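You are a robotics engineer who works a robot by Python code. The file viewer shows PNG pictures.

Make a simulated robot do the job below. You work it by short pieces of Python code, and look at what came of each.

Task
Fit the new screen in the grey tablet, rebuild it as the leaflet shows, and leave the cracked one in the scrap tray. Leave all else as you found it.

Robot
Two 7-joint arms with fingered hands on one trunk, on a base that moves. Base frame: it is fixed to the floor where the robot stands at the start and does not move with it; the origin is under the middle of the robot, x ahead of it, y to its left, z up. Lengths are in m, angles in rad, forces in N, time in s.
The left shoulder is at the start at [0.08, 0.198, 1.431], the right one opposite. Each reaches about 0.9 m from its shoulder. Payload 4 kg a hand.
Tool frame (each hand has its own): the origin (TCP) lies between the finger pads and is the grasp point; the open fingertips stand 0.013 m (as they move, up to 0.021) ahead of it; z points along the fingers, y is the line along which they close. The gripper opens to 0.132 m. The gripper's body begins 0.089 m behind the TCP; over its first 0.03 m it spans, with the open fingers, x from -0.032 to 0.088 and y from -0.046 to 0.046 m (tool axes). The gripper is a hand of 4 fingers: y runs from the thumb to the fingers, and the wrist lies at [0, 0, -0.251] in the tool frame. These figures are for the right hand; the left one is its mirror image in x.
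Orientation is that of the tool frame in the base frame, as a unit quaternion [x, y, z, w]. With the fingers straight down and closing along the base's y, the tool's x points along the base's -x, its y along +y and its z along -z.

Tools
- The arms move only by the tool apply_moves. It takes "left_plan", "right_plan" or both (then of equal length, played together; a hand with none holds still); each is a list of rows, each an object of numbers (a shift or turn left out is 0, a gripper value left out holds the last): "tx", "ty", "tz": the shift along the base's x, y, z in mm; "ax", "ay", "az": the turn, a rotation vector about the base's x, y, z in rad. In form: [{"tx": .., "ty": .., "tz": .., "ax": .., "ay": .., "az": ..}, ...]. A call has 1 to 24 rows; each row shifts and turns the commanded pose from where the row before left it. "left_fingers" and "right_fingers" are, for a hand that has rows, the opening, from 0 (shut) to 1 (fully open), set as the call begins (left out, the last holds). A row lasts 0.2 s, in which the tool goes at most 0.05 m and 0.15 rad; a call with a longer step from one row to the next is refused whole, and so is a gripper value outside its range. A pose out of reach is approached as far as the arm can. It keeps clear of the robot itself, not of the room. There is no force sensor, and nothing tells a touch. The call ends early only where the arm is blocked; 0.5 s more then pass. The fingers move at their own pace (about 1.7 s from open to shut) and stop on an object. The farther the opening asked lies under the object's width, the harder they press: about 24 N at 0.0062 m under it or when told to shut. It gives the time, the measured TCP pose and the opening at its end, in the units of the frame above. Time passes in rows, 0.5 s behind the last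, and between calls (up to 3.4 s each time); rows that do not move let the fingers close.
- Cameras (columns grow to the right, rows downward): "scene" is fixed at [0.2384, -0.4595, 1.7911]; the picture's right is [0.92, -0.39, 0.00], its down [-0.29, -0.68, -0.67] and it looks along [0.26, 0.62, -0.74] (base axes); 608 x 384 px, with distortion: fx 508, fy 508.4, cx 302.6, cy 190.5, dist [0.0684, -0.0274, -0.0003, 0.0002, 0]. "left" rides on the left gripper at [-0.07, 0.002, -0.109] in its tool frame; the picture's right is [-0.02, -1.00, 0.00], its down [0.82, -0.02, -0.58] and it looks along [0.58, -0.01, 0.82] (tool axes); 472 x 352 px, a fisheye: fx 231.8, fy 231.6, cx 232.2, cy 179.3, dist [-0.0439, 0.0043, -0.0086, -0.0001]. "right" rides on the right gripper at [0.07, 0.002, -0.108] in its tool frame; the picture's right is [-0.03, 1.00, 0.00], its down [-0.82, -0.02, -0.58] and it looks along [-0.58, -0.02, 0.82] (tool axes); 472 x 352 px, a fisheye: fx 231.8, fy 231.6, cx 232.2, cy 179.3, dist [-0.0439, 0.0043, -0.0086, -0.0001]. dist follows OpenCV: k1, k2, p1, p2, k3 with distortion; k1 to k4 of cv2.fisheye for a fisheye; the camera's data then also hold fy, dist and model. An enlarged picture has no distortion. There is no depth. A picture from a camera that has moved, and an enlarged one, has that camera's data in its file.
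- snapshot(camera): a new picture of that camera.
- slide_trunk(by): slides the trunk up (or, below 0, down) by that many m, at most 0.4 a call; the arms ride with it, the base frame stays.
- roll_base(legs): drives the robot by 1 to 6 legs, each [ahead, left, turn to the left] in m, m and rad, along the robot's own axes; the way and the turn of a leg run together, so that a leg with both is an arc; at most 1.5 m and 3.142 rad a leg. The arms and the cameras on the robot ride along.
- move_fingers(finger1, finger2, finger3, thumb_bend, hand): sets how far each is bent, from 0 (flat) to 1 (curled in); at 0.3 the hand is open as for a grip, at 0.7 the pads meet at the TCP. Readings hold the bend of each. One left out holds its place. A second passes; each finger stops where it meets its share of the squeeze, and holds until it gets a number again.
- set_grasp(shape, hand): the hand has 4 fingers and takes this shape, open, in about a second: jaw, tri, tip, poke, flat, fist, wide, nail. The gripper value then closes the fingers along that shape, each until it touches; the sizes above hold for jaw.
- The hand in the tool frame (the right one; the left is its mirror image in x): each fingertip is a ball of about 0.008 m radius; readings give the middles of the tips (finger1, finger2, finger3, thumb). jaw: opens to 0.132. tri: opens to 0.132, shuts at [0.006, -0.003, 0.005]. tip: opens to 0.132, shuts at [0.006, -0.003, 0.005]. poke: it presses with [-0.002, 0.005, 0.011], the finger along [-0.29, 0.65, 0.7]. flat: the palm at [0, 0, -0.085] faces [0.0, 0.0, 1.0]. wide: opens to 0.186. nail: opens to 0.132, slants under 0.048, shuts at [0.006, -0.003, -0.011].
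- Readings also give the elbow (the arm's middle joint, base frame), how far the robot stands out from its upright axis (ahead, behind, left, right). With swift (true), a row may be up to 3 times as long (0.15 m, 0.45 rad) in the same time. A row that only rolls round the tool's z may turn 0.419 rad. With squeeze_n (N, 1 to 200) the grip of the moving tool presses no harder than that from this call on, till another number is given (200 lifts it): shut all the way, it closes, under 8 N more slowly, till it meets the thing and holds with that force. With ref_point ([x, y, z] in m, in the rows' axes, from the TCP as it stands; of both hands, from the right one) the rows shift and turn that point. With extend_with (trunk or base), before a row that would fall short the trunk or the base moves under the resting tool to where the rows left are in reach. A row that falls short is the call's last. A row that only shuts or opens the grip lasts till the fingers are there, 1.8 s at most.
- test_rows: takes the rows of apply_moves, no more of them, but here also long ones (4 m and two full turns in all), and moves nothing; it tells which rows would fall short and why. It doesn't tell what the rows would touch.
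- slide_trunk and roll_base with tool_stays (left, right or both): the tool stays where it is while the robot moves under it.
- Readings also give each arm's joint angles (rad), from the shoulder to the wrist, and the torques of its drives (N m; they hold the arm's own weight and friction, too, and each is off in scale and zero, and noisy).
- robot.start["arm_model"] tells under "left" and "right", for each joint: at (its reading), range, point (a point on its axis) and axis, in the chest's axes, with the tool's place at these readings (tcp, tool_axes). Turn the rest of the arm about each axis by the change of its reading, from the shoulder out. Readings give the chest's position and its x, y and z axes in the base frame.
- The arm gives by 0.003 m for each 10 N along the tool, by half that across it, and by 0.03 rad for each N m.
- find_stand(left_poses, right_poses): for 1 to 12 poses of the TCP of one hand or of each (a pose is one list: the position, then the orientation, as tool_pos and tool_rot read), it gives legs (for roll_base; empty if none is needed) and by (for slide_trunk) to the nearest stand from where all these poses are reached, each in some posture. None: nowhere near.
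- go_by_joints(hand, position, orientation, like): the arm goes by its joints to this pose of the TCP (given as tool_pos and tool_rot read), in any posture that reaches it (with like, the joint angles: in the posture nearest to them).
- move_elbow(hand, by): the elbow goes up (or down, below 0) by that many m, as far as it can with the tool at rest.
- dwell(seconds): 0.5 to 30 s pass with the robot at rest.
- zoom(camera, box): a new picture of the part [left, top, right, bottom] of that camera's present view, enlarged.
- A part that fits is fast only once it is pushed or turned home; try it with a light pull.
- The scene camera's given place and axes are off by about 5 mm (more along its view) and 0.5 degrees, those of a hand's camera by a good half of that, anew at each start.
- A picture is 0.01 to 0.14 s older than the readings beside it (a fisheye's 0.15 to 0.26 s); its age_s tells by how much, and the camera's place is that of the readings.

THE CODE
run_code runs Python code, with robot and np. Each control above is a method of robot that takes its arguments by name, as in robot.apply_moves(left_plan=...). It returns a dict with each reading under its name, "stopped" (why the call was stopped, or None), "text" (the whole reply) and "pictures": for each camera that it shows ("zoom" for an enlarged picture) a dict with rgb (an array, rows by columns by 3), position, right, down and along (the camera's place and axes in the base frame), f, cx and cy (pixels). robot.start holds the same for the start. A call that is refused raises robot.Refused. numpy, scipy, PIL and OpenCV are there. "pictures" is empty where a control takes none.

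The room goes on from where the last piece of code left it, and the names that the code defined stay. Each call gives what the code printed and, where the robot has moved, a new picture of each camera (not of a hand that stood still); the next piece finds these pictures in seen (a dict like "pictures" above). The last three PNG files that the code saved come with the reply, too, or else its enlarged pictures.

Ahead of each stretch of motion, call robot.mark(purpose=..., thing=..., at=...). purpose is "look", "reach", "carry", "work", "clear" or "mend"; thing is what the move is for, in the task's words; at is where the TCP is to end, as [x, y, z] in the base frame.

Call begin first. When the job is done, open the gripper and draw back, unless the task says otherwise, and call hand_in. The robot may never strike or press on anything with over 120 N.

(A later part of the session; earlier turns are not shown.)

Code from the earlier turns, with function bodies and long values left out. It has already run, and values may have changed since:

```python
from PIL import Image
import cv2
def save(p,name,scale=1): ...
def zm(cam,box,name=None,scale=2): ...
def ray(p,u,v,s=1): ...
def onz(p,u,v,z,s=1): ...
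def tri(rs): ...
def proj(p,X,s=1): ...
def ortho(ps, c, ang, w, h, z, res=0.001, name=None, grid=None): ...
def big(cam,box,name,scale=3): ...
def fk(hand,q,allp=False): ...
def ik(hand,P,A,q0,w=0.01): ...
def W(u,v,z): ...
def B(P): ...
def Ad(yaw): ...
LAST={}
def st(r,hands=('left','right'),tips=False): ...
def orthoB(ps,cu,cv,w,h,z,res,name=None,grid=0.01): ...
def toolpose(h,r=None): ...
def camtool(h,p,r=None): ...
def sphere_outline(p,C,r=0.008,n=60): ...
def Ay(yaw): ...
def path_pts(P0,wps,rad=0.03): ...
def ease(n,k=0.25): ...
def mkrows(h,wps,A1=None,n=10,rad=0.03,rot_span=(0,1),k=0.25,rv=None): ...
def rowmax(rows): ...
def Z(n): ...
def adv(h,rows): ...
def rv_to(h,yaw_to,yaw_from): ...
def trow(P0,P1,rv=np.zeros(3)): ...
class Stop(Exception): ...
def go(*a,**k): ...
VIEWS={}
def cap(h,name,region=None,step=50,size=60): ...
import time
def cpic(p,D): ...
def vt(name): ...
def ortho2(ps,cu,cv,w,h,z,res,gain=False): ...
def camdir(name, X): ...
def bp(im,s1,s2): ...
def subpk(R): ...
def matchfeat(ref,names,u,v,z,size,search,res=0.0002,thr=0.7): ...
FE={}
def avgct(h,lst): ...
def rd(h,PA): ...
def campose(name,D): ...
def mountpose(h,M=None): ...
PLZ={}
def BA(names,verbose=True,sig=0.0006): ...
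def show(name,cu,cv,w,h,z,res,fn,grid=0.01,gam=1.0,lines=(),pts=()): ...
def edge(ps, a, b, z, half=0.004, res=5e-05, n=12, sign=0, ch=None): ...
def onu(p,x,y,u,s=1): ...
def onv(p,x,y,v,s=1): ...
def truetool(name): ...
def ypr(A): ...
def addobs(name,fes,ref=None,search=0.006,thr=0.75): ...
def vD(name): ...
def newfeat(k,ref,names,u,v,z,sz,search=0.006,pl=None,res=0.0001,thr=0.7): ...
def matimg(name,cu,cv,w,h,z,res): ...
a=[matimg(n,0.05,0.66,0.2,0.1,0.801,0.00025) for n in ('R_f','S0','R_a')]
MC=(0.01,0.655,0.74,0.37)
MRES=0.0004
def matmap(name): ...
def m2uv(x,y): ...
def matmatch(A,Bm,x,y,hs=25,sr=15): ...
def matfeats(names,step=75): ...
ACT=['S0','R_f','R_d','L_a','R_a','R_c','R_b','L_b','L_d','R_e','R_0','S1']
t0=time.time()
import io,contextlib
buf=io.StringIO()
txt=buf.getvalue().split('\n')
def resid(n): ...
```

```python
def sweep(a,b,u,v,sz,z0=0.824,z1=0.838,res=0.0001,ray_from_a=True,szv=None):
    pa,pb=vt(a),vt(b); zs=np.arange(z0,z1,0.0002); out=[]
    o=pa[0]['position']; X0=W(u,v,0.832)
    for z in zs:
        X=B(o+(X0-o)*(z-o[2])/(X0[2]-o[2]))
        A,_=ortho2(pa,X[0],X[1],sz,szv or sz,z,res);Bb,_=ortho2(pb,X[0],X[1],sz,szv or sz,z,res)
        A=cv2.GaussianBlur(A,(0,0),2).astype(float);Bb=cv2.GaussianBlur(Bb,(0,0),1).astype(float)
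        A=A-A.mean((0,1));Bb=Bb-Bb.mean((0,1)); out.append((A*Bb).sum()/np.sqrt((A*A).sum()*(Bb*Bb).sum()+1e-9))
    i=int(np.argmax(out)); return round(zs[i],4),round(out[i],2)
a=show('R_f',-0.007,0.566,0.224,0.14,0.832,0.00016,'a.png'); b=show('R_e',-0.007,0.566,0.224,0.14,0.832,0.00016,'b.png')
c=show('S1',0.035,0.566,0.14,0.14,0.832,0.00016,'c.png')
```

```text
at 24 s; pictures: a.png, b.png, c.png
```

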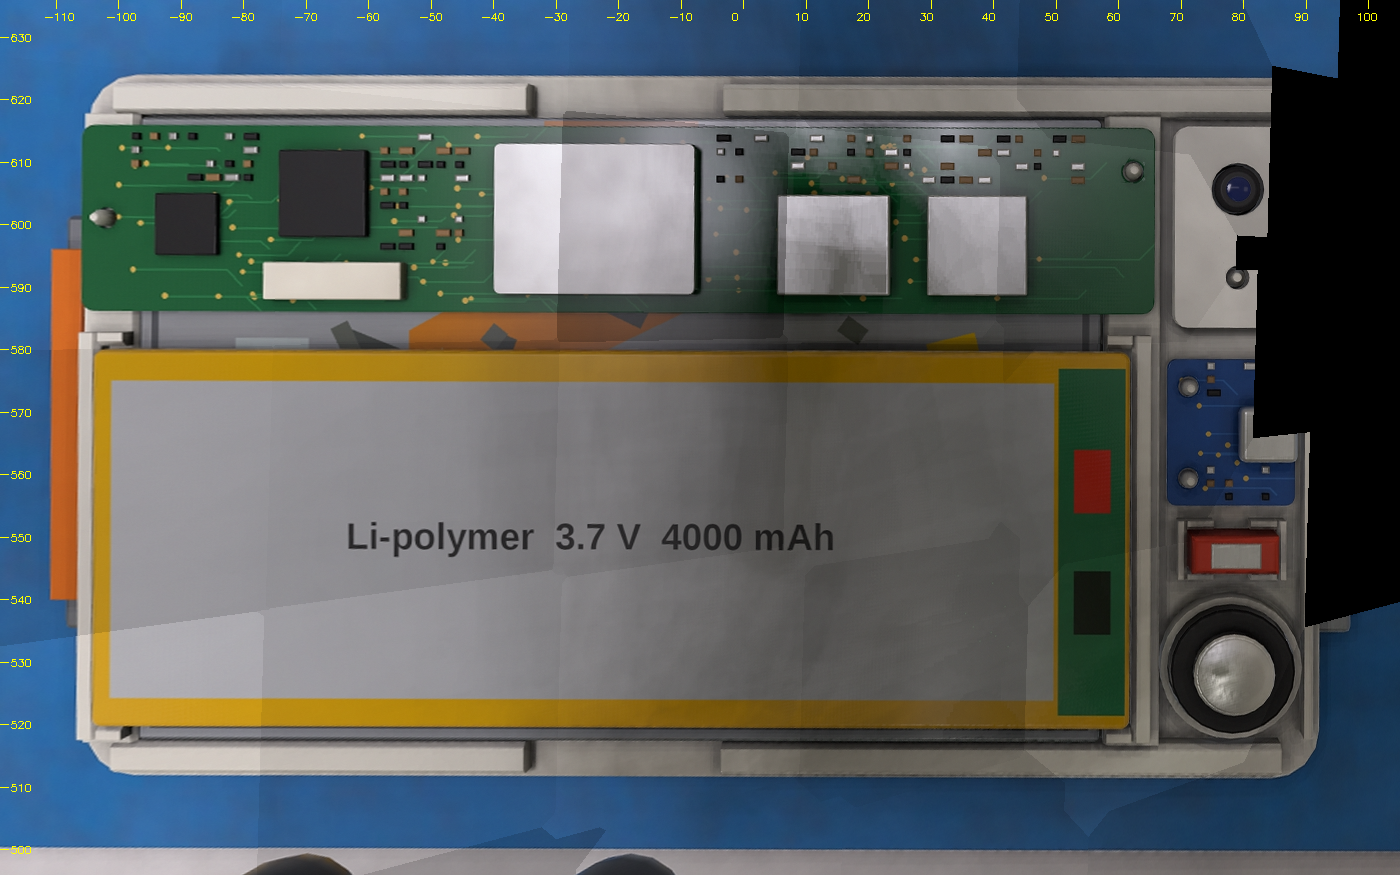

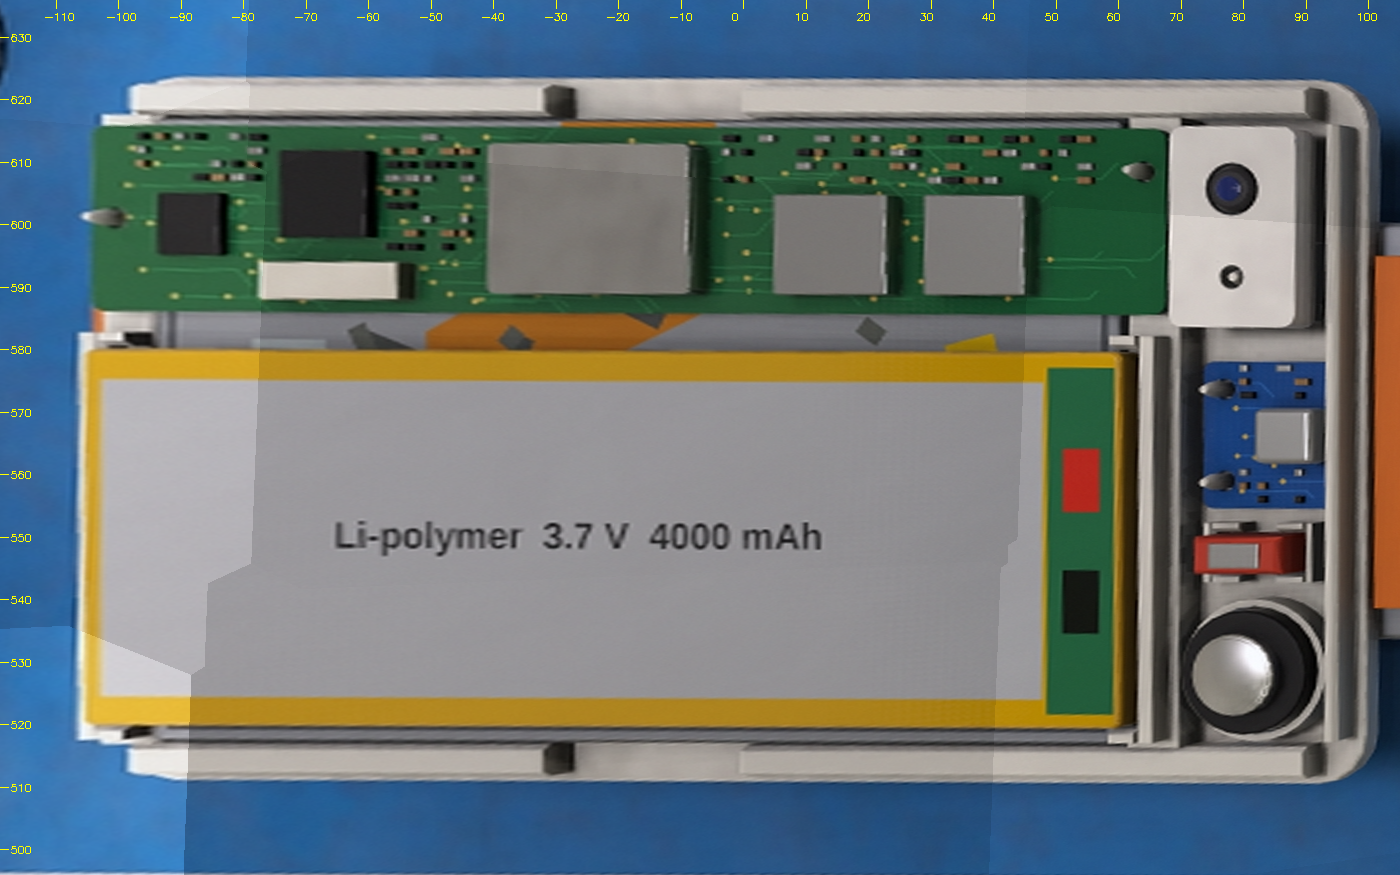

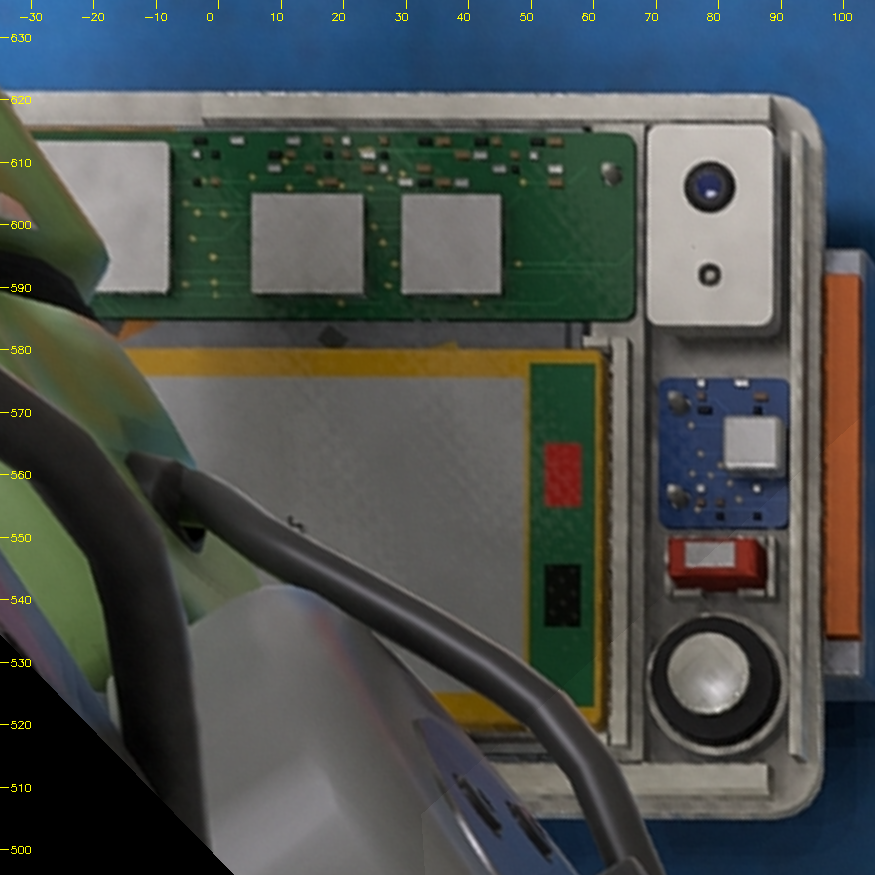

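```python
r=robot.set_grasp(shape='nail',hand='right'); st(r,['right'],True); print(r['right_bend'])
Rr=mkrows('right',[W(-0.015,0.60,0.872)],n=7)
r=go(right=Rr,right_fingers=0.040/0.132,tips=True); print(r['right_bend'])
p=zm('right',[150,100,320,260]);save(p,'a.png',3)
```

```text
t 24.8 stopped None
right uvz [-0.0177  0.5939  0.8911] yaw -3.1409 zaxis [-0.0006 -0.0028 -1.    ] w 0.1318 q [-0.55 -0.23  0.97  1.13  0.91 -2.4  -1.68]
   tips [[0.0173, 0.0734, 0.005], [-0.0184, 0.0743, 0.0047], [-0.0176, -0.0736, 0.0052], [0.018, -0.0737, 0.0047]] tq [0.25, 8.78, 18.35, 8.18, 0.06, -0.05, 0.05]
[0.3, 0.3, 0.3, 0.3]
t 26.7 stopped None
right uvz [-0.0152  0.5993  0.8741] yaw -3.1409 zaxis [-0.0006 -0.0028 -1.    ] w 0.0459 q [-0.54 -0.19  0.91  1.13  0.86 -2.33 -1.74]
   tips [[0.0178, 0.0256, -0.0116], [-0.0173, 0.0252, -0.0113], [-0.0176, -0.0256, -0.0123], [0.0174, -0.0292, -0.0069]] tq [-0.43, 8.0, 18.07, 8.74, -0.09, 0.07, 0.0]
   cmd [-0.015  0.6    0.872] meas-cmd mm [-0.2 -0.7  2.1] rot [-0.0028  0.0006  0.0052]
[0.64, 0.64, 0.64, 0.45]
at 27 s; pictures: scene, right, a.png
```

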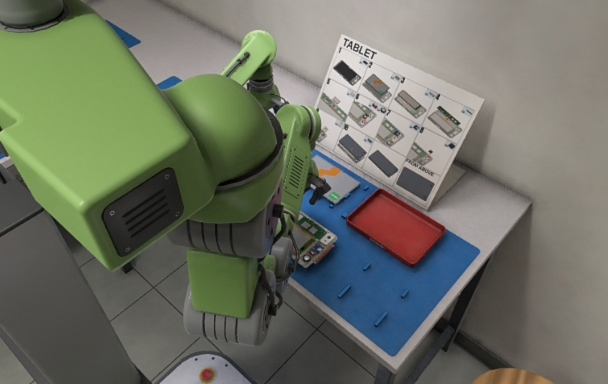

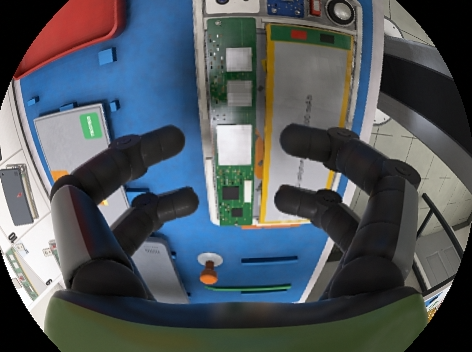

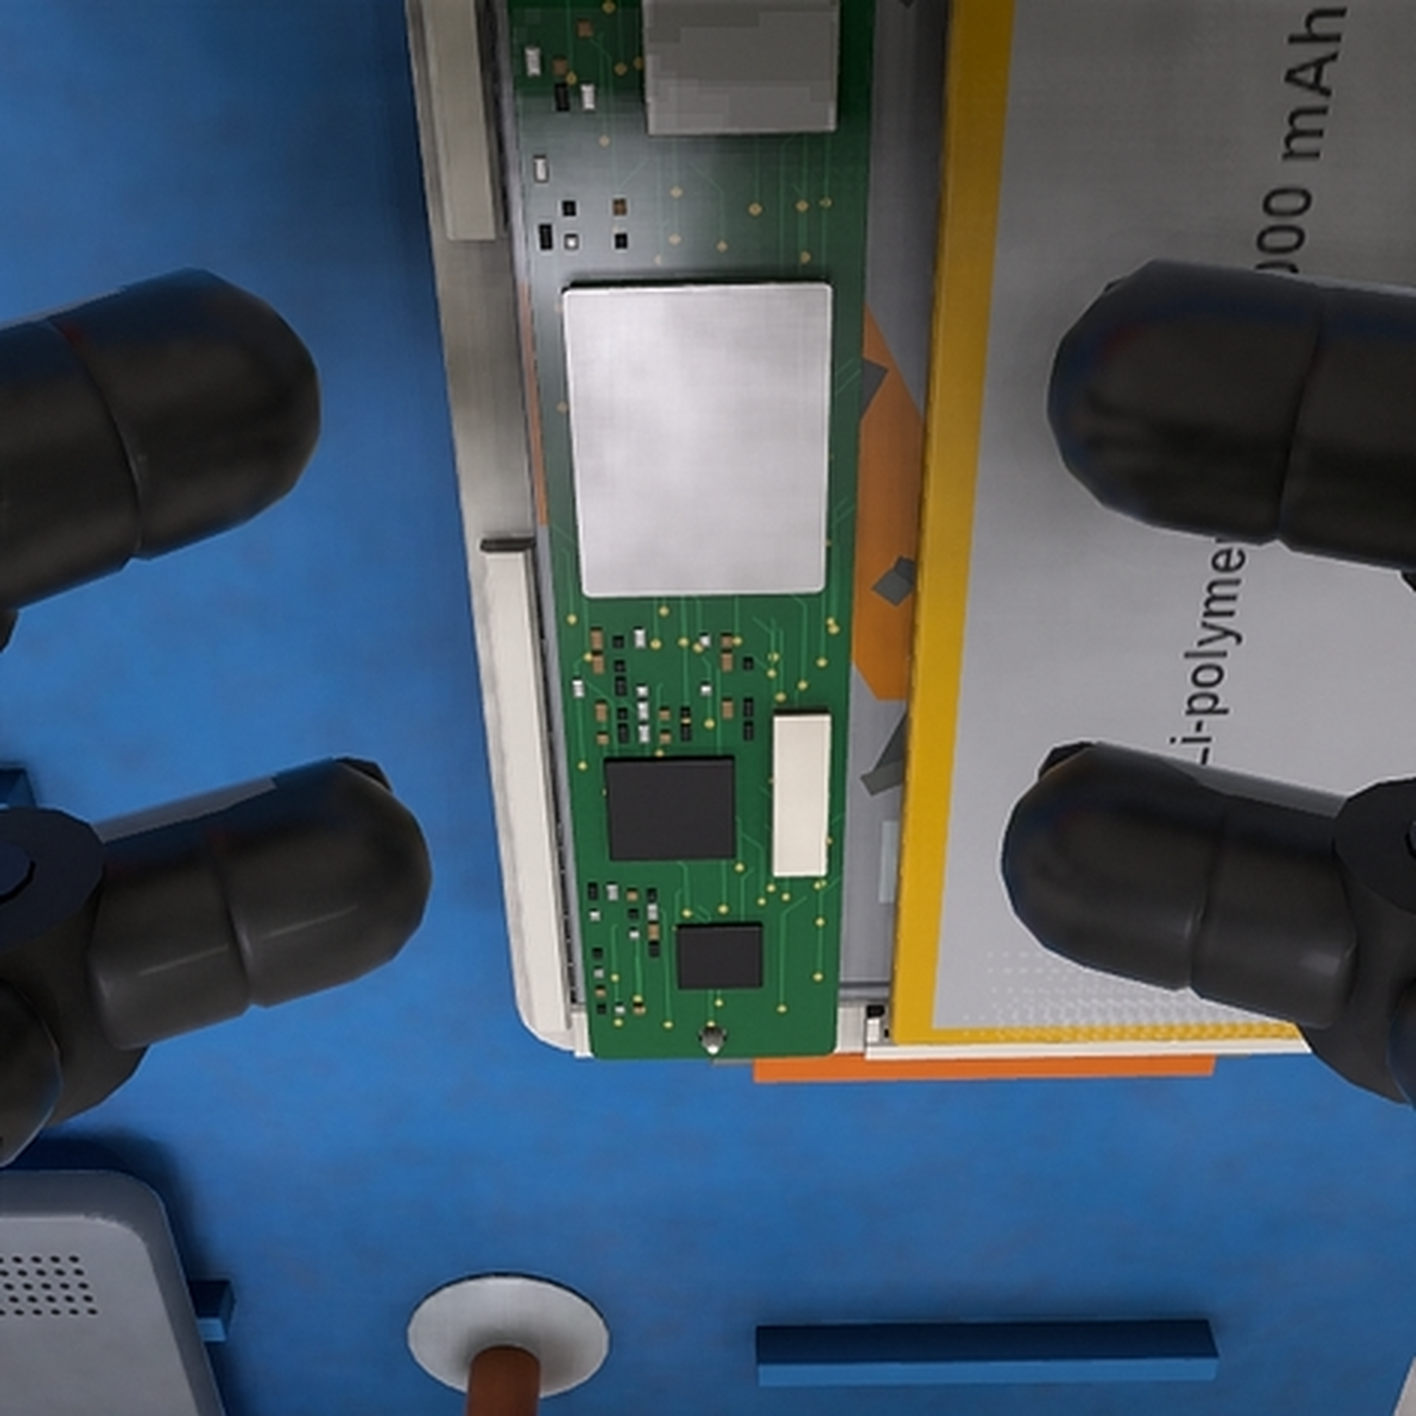

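```python
r=robot.snapshot(camera='right'); print(r['text'])
ims=[]
for bx in ([145,115,200,170],[272,110,327,165],[155,175,210,230],[265,172,320,227]):
    p=zm('right',bx); ims.append(np.array(Image.fromarray((255*(p['rgb']/255.)**0.55).astype(np.uint8)).resize((708,708),Image.LANCZOS)))
Image.fromarray(np.vstack([np.hstack(ims[:2]),np.hstack(ims[2:])])).save('a.png')
p=zm('right',[30,100,200,300]); Image.fromarray((255*(p['rgb']/255.)**0.55).astype(np.uint8)).resize((1180,1180),Image.LANCZOS).save('b.png')
p=zm('right',[270,100,440,300]); Image.fromarray((255*(p['rgb']/255.)**0.55).astype(np.uint8)).resize((1180,1180),Image.LANCZOS).save('c.png')
```

```text
taken
at 27 s; pictures: a.png, b.png, c.png
```

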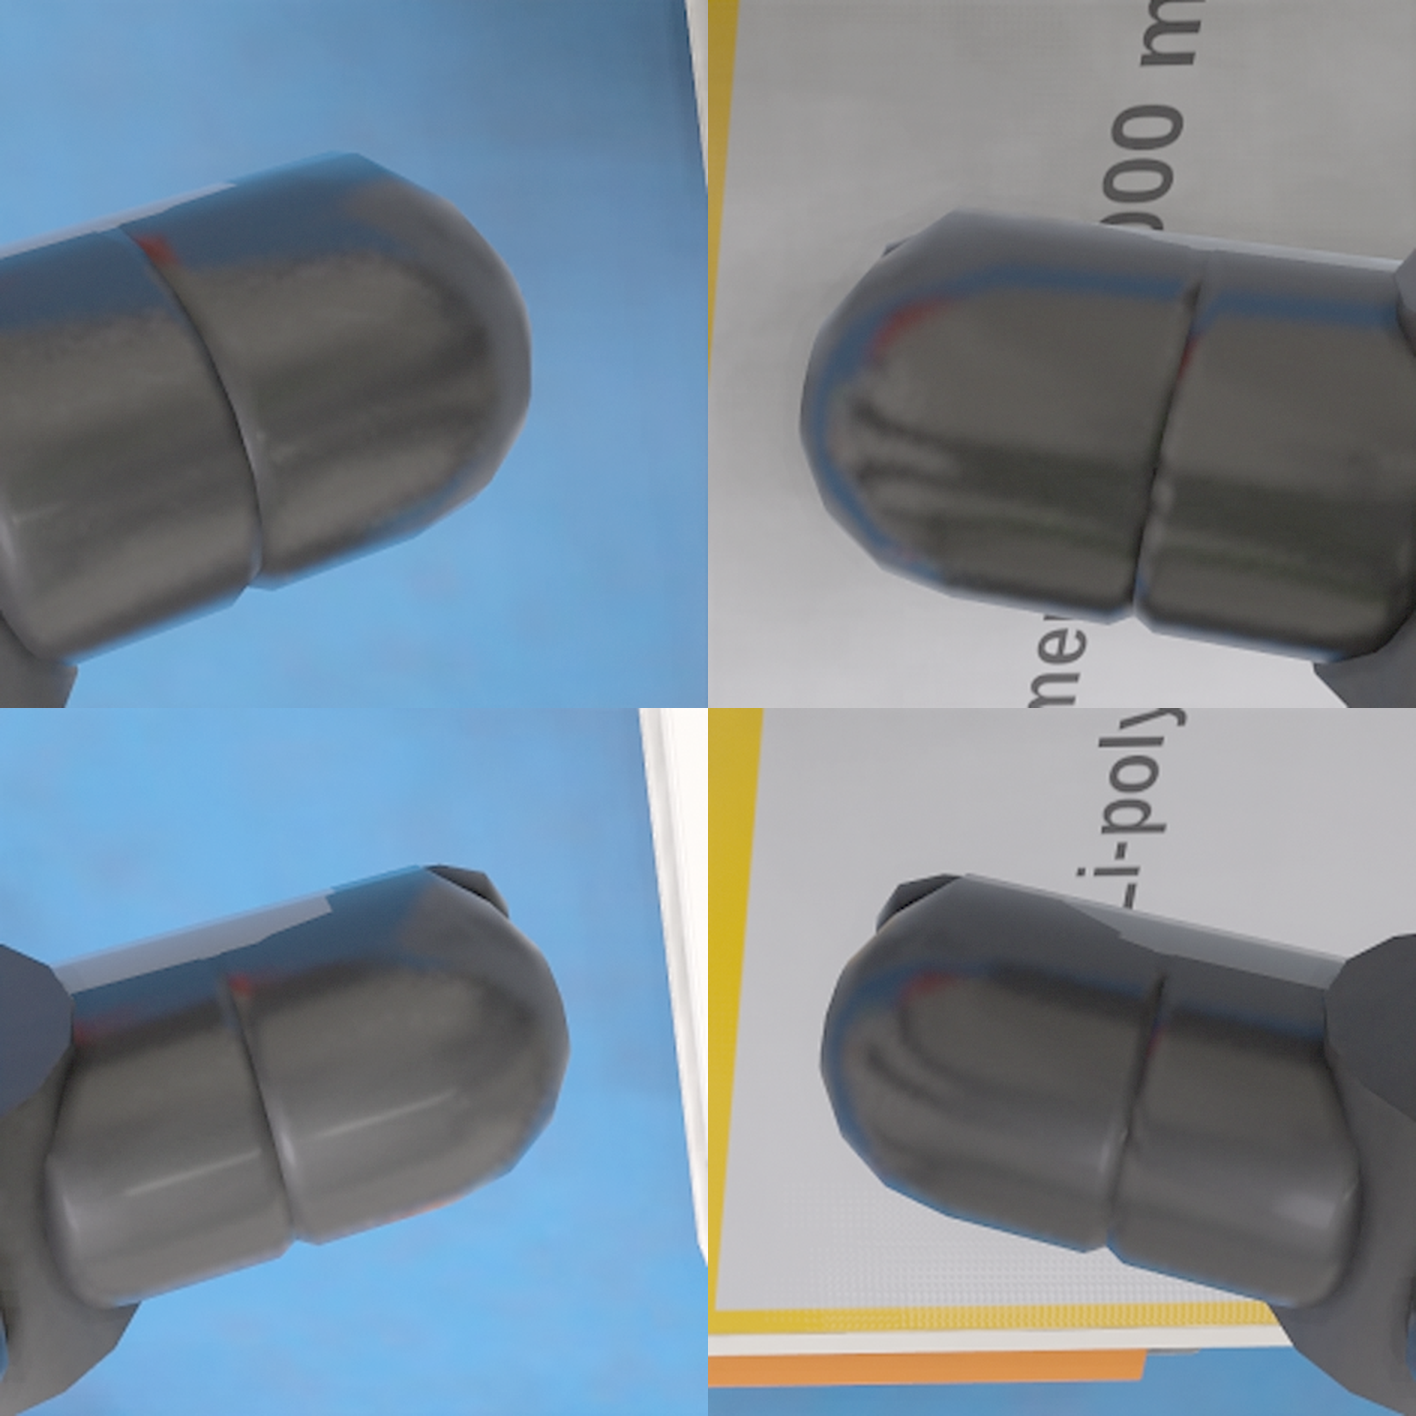

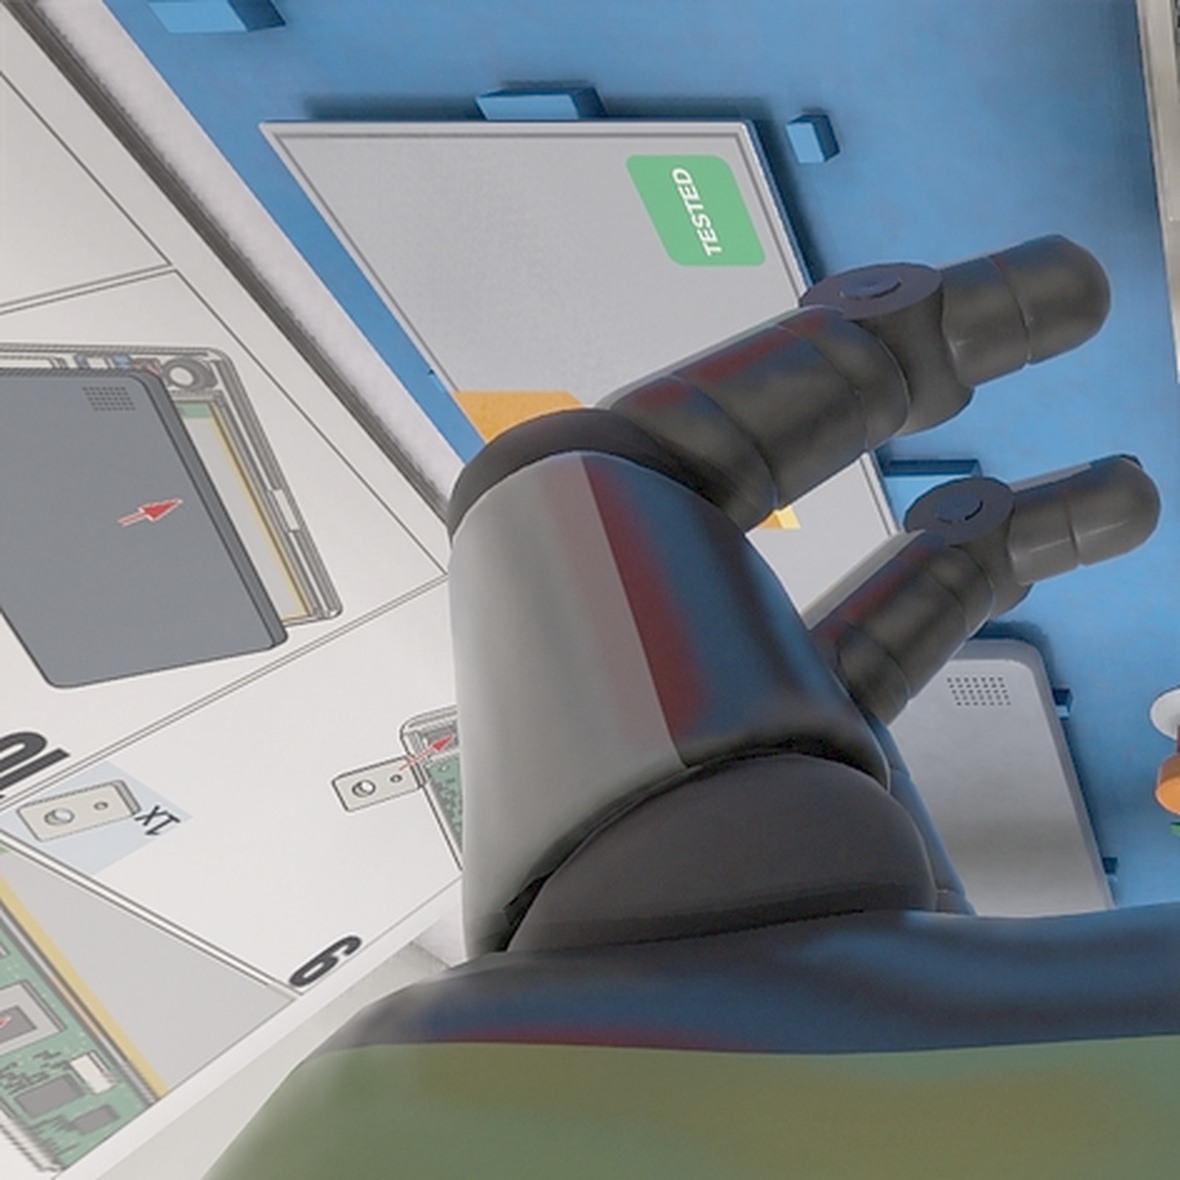

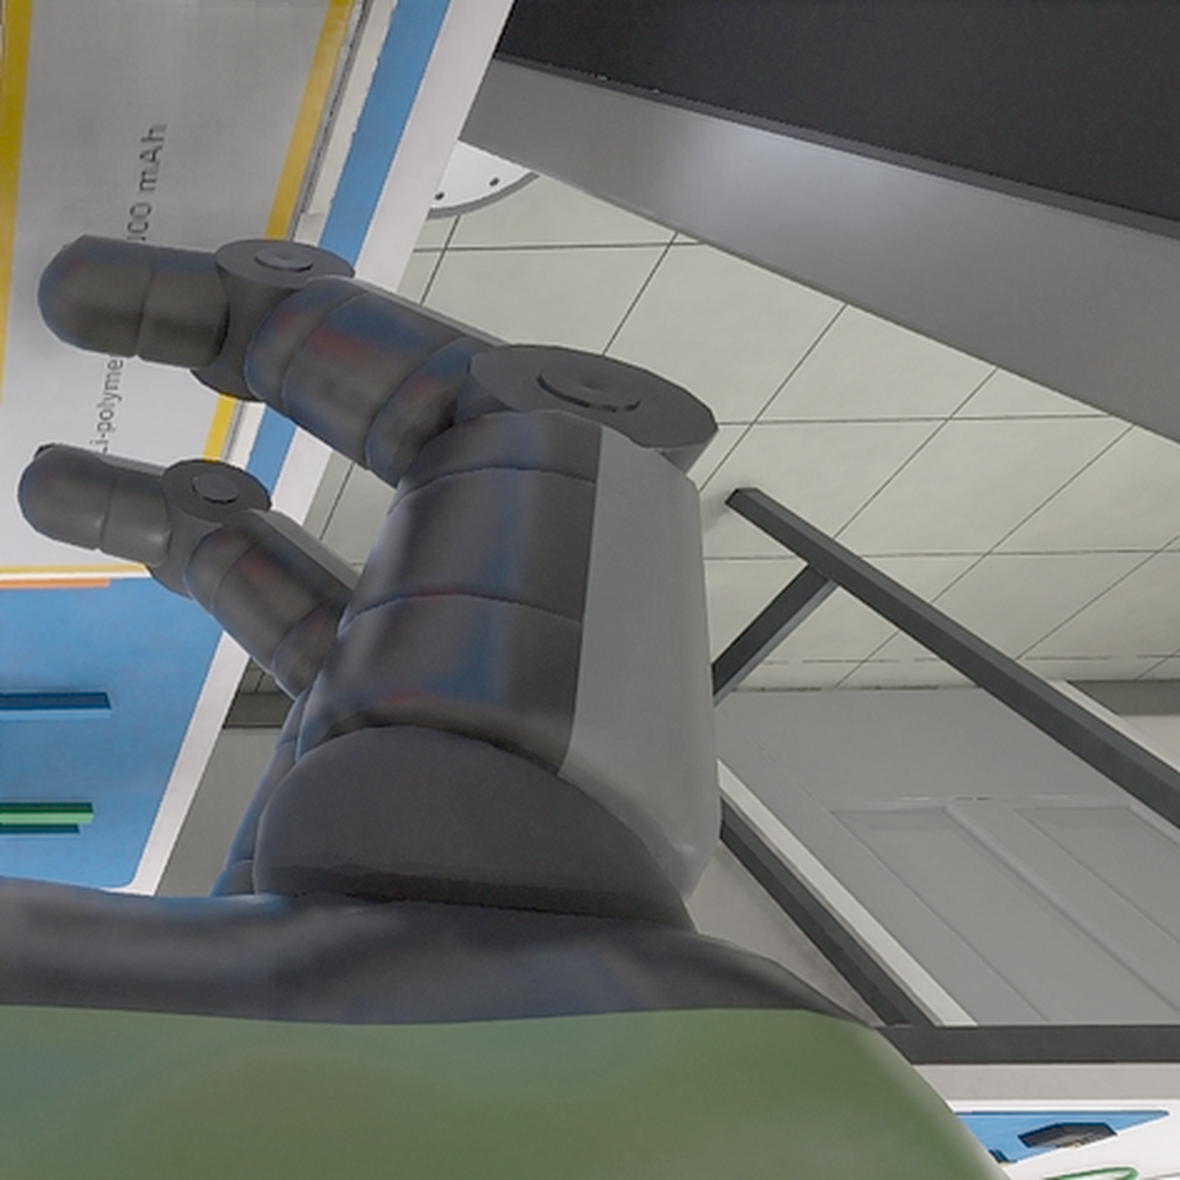

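```python
def toolpic(h,p):
    t,R=mountpose(h); q=dict(p); q['position']=t; q['right'],q['down'],q['along']=R.T; return q
def onx(p,u,v,x,s=1):
    o,d=ray(p,u,v,s); return o+d*(x-o[0])/d[0]
def sideview(ps,x,y0,y1,z0,z1,res=0.00006,gam=0.55):
    ys=np.arange(y0,y1,res);zs=np.arange(z0,z1,res); Y,Zz=np.meshgrid(ys,zs); P=np.stack([np.full_like(Y,x),Y,Zz],-1).reshape(-1,3)
    out=np.zeros(Y.shape+(3,),np.uint8);best=np.full(Y.shape,-1e9)
    for p in ps:
        hh,ww=p['rgb'].shape[:2]; uv=proj(p,P).reshape(Y.shape+(2,)).astype(np.float32)
        sc=np.minimum(np.minimum(uv[...,0],ww-1-uv[...,0]),np.minimum(uv[...,1],hh-1-uv[...,1])); m=(sc>=1)&(sc>best)
        im=cv2.remap(p['rgb'],uv[...,0],uv[...,1],cv2.INTER_CUBIC); out[m]=im[m];best[m]=sc[m]
    out=(255*(out/255.)**gam).astype(np.uint8).copy()
    for k in range(int(np.ceil(y0*200)),int(y1*200)+1):
        X=int((k/200-y0)/res); cv2.line(out,(X,0),(X,8),(255,255,0)); cv2.putText(out,str(k*5),(X-10,20),0,0.4,(255,255,0))
    for k in range(int(np.ceil(z0*200)),int(z1*200)+1):
        X=int((k/200-z0)/res); cv2.line(out,(0,X),(8,X),(255,255,0)); cv2.putText(out,str(k*5),(10,X+4),0,0.4,(255,255,0))
    return out,(lambda y,z:(int((y-y0)/res),int((z-z0)/res)))
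cap('right','R_g',(20,0,380,280),step=45,size=55)
ps=[toolpic('right',p) for p in VIEWS['R_g']['tiles']]
im,f=sideview(ps,-0.0135,-0.06,0.06,-0.045,0.012,0.00009)
for t in LAST['right_fingertips'][1:3]: cv2.drawMarker(im,f(t[1],t[2]),(255,0,0),0,12)
im2,f=sideview(ps,-0.0075,-0.06,0.06,-0.045,0.012,0.00009)
for t in LAST['right_fingertips'][1:3]: cv2.drawMarker(im2,f(t[1],t[2]),(255,0,0),0,12)
Image.fromarray(np.vstack([im,im2])).save('a.png')
```

```text
at 27 s; pictures: a.png
```

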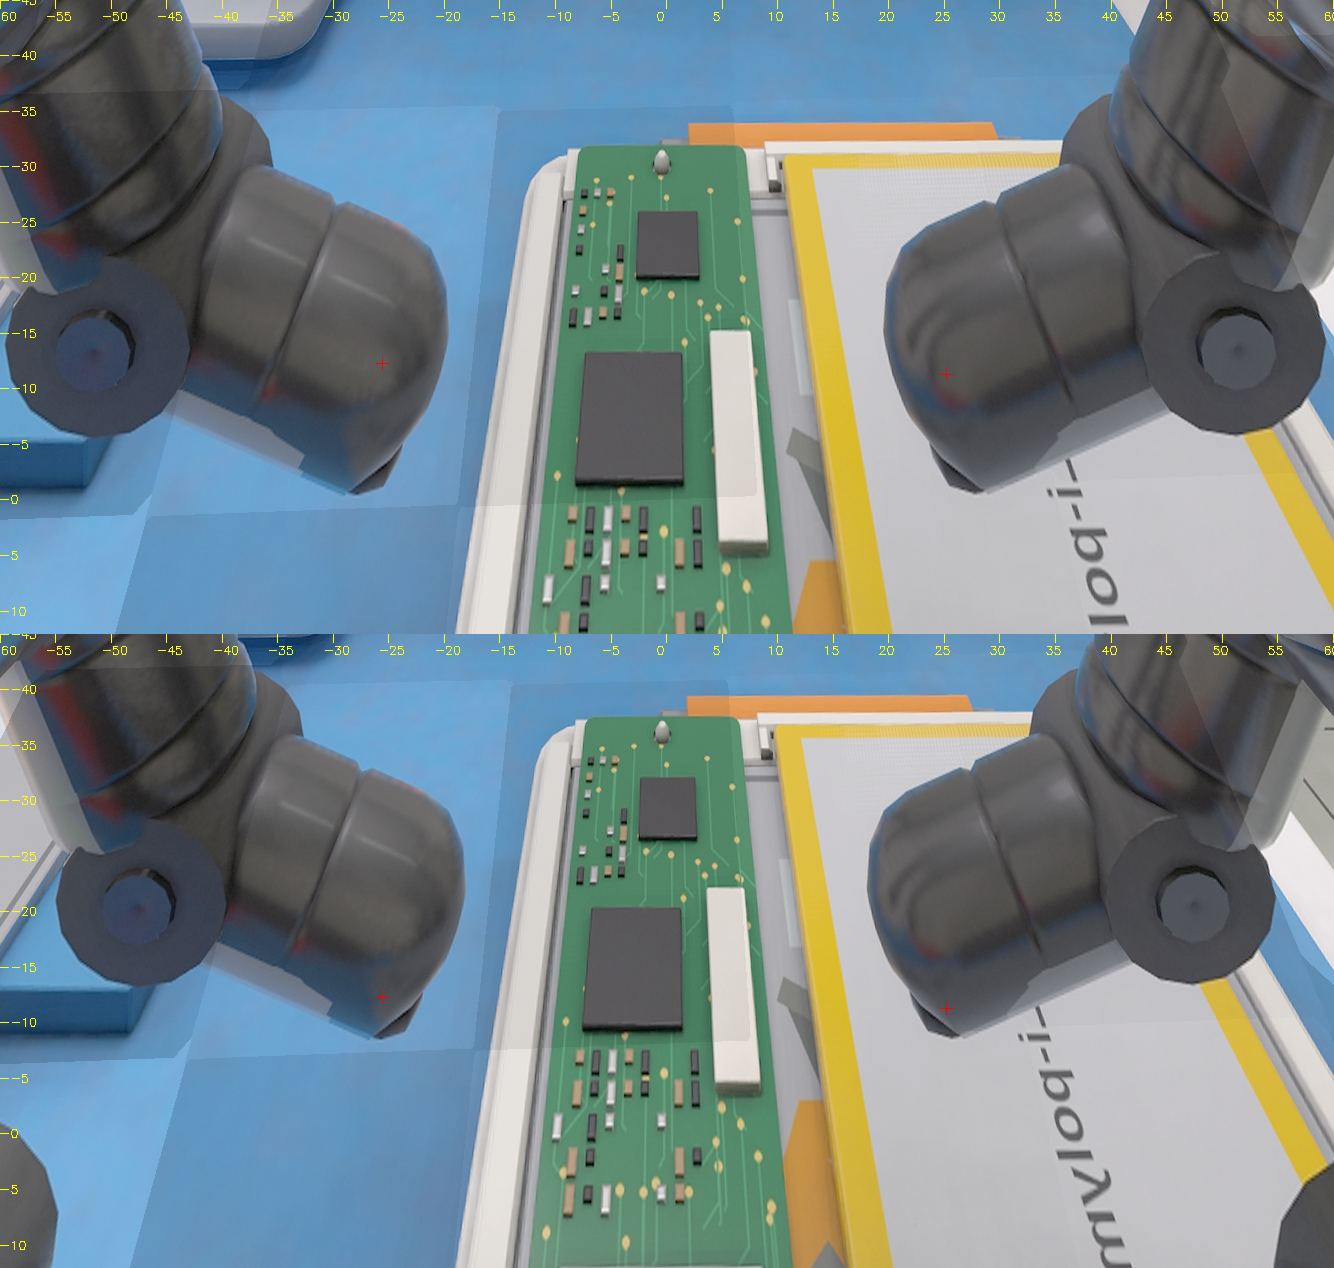

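```python
r=robot.snapshot(camera='right'); print(r.keys())
r=robot.test_rows(right_plan=[dict(tz=0.)]); print(r.keys()); print(r['text'])
im,f=sideview(ps,0.0225,-0.06,0.06,-0.045,0.012,0.00009)
im2,f=sideview(ps,0.0285,-0.06,0.06,-0.045,0.012,0.00009)
Image.fromarray(np.vstack([im,im2])).save('a.png')
```

```text
dict_keys(['stopped', 'text', 'taken', 'pictures'])
dict_keys(['stopped', 'text', 'every row is in reach', 'right fingertips at the last pose, as now bent (base frame)', 'pictures'])
every row is in reach
right fingertips at the last pose, as now bent (base frame): [[0.523, 0.24, 0.885], [0.508, 0.272, 0.885], [0.554, 0.293, 0.885], [0.572, 0.262, 0.88]]
at 27 s; pictures: scene, a.png
```

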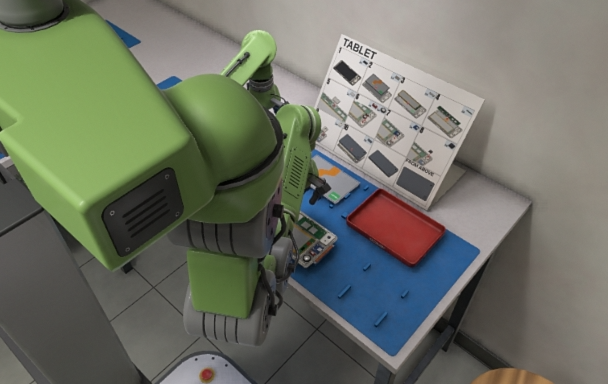

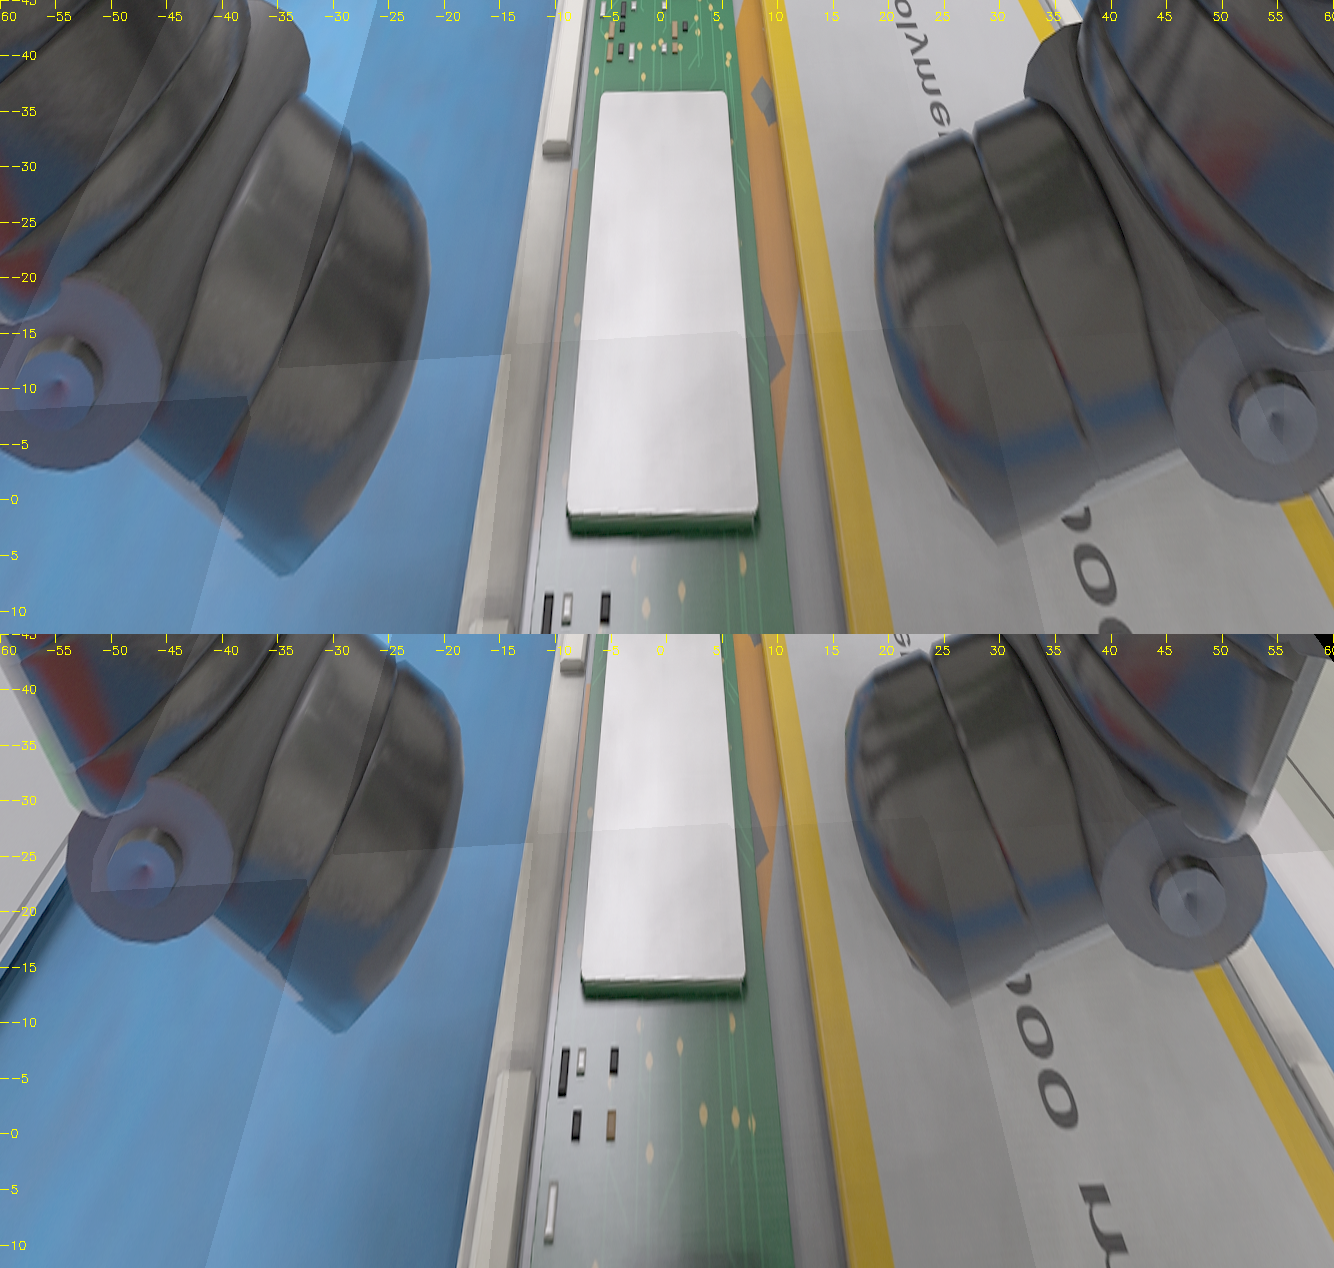

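```python
BAT=dict(u=-0.0215,v=0.5497)
robot.mark(purpose='reach',thing='battery of the tablet',at=list(W(BAT['u'],BAT['v'],0.835)))
Rr=mkrows('right',[W(BAT['u'],BAT['v'],0.858)],n=6)
r=go(right=Rr,right_fingers=0.068/0.132,tips=True); print(r['right_bend'])
def fingerview(h,fn,ymax=0.075,tiles=None):
    if tiles is None:
        tiles=[zm(h,[x,y,x+60,y+60]) for x in (60,110,160,255,305,355) for y in (110,160)]
    ps=[toolpic(h,p) for p in tiles]; sg=1 if h=='right' else -1
    T=LAST[h+'_fingertips']; ims=[]
    for x,idx in ((-0.0135,(1,2)),(0.0225,(0,3))):
        im,f=sideview(ps,sg*x,-ymax,ymax,-0.04,0.025,0.00011)
        for i in idx: cv2.drawMarker(im,f(T[i][1],T[i][2]),(255,0,0),0,12)
        ims.append(im)
    Image.fromarray(np.vstack(ims)).save(fn)
fingerview('right','a.png')
```

```text
t 28.4 stopped None
right uvz [-0.0213  0.5515  0.8595] yaw -3.1409 zaxis [ 0.  0. -1.] w 0.0677 q [-0.62 -0.35  0.94  1.23  0.84 -2.29 -1.68]
   tips [[0.0175, 0.0416, 0.0032], [-0.018, 0.0419, 0.0031], [-0.0185, -0.0419, 0.0028], [0.0178, -0.042, 0.0023]] tq [0.3, 6.93, 16.44, 8.39, -0.04, 0.01, -0.07]
   cmd [-0.0215  0.5497  0.858 ] meas-cmd mm [0.2 1.8 1.5] rot [-0.      0.      0.0052]
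[0.5, 0.5, 0.5, 0.45]
at 28 s; pictures: scene, right, a.png
```

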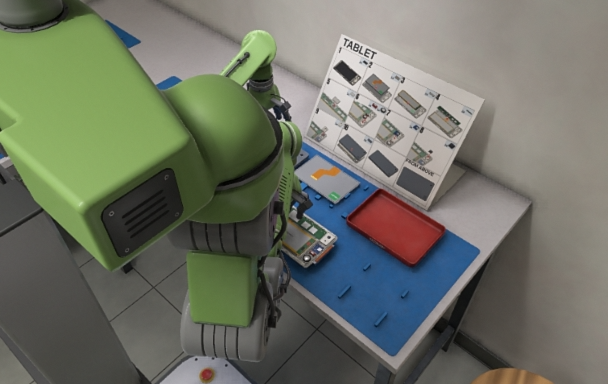

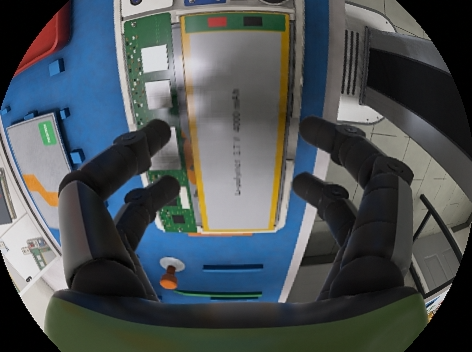

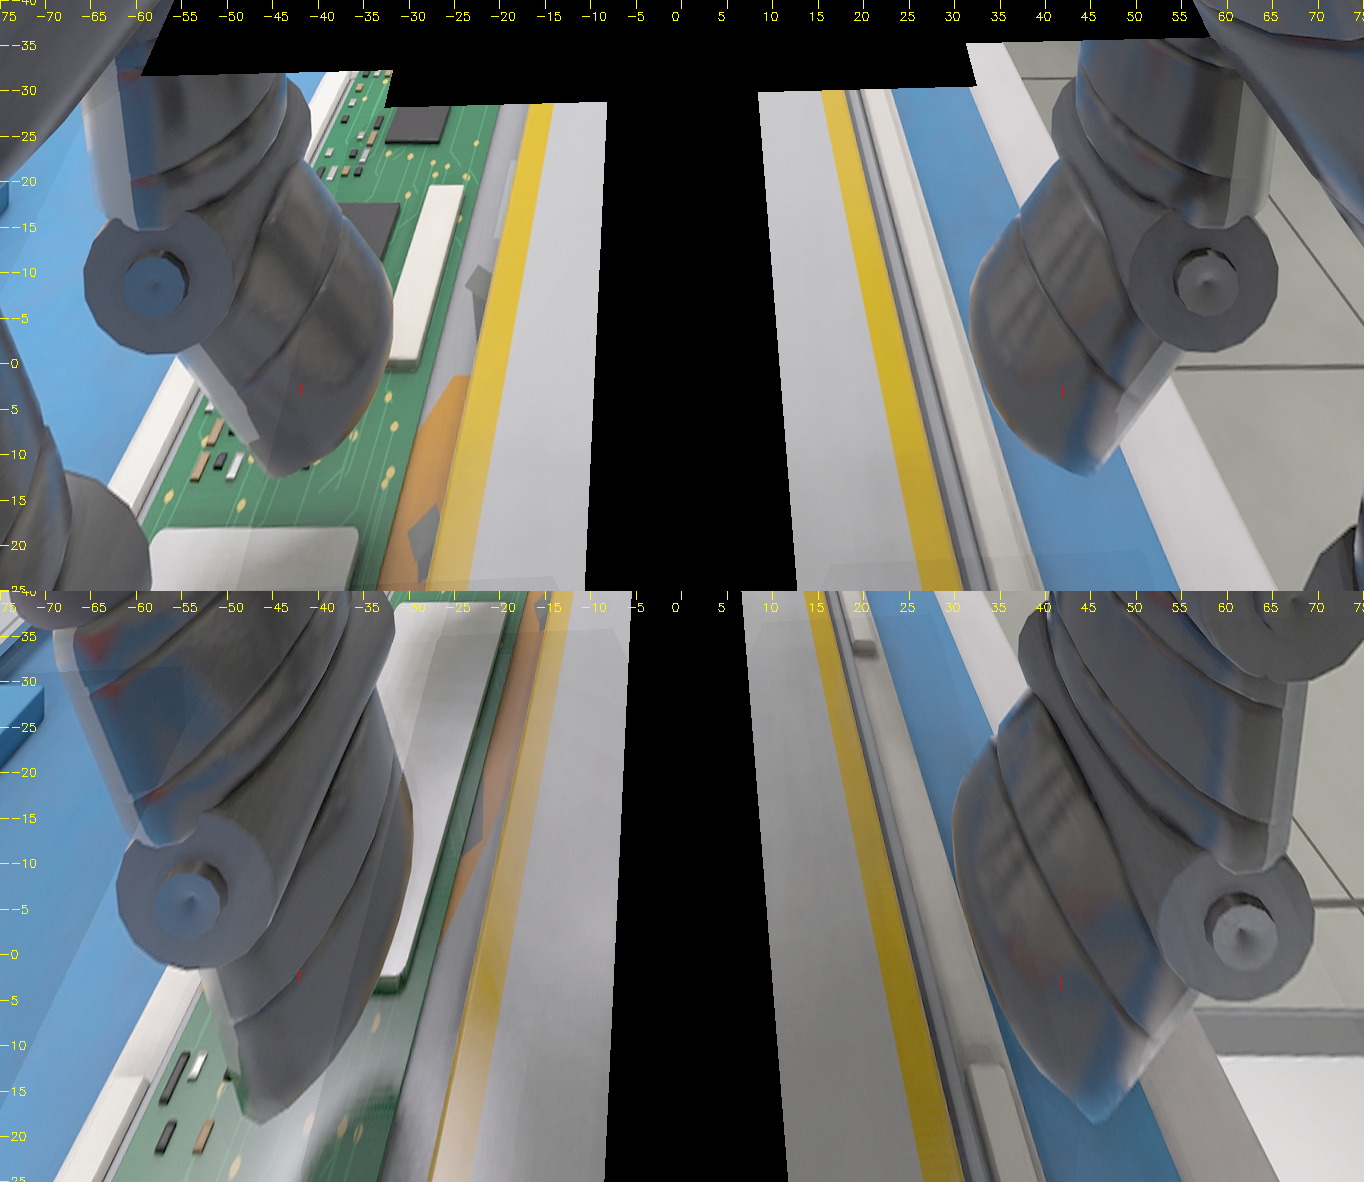

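```python
r=robot.set_grasp(shape='jaw',hand='right')
Rr=mkrows('right',[W(BAT['u'],BAT['v'],0.8595)],n=6)
Rr=Z(1)
r=go(right=Rr,right_fingers=0.074/0.132,tips=True); print(r['right_bend'])
fingerview('right','a.png')
```

```text
t 31.2 stopped None
right uvz [-0.0212  0.552   0.8583] yaw -3.1409 zaxis [-0.0006 -0.0028 -1.    ] w 0.0733 q [-0.62 -0.35  0.94  1.23  0.84 -2.29 -1.68]
   tips [[0.018, 0.0442, 0.0052], [-0.0177, 0.0447, 0.0044], [-0.0185, -0.0453, 0.0045], [0.018, -0.0446, 0.0056]] tq [0.07, 6.64, 16.88, 8.59, -0.08, 0.0, -0.01]
   cmd [-0.0215  0.5497  0.858 ] meas-cmd mm [0.3 2.3 0.3] rot [-0.0028  0.0006  0.0052]
[0.48, 0.48, 0.48, 0.48]
at 31 s; pictures: scene, right, a.png
```

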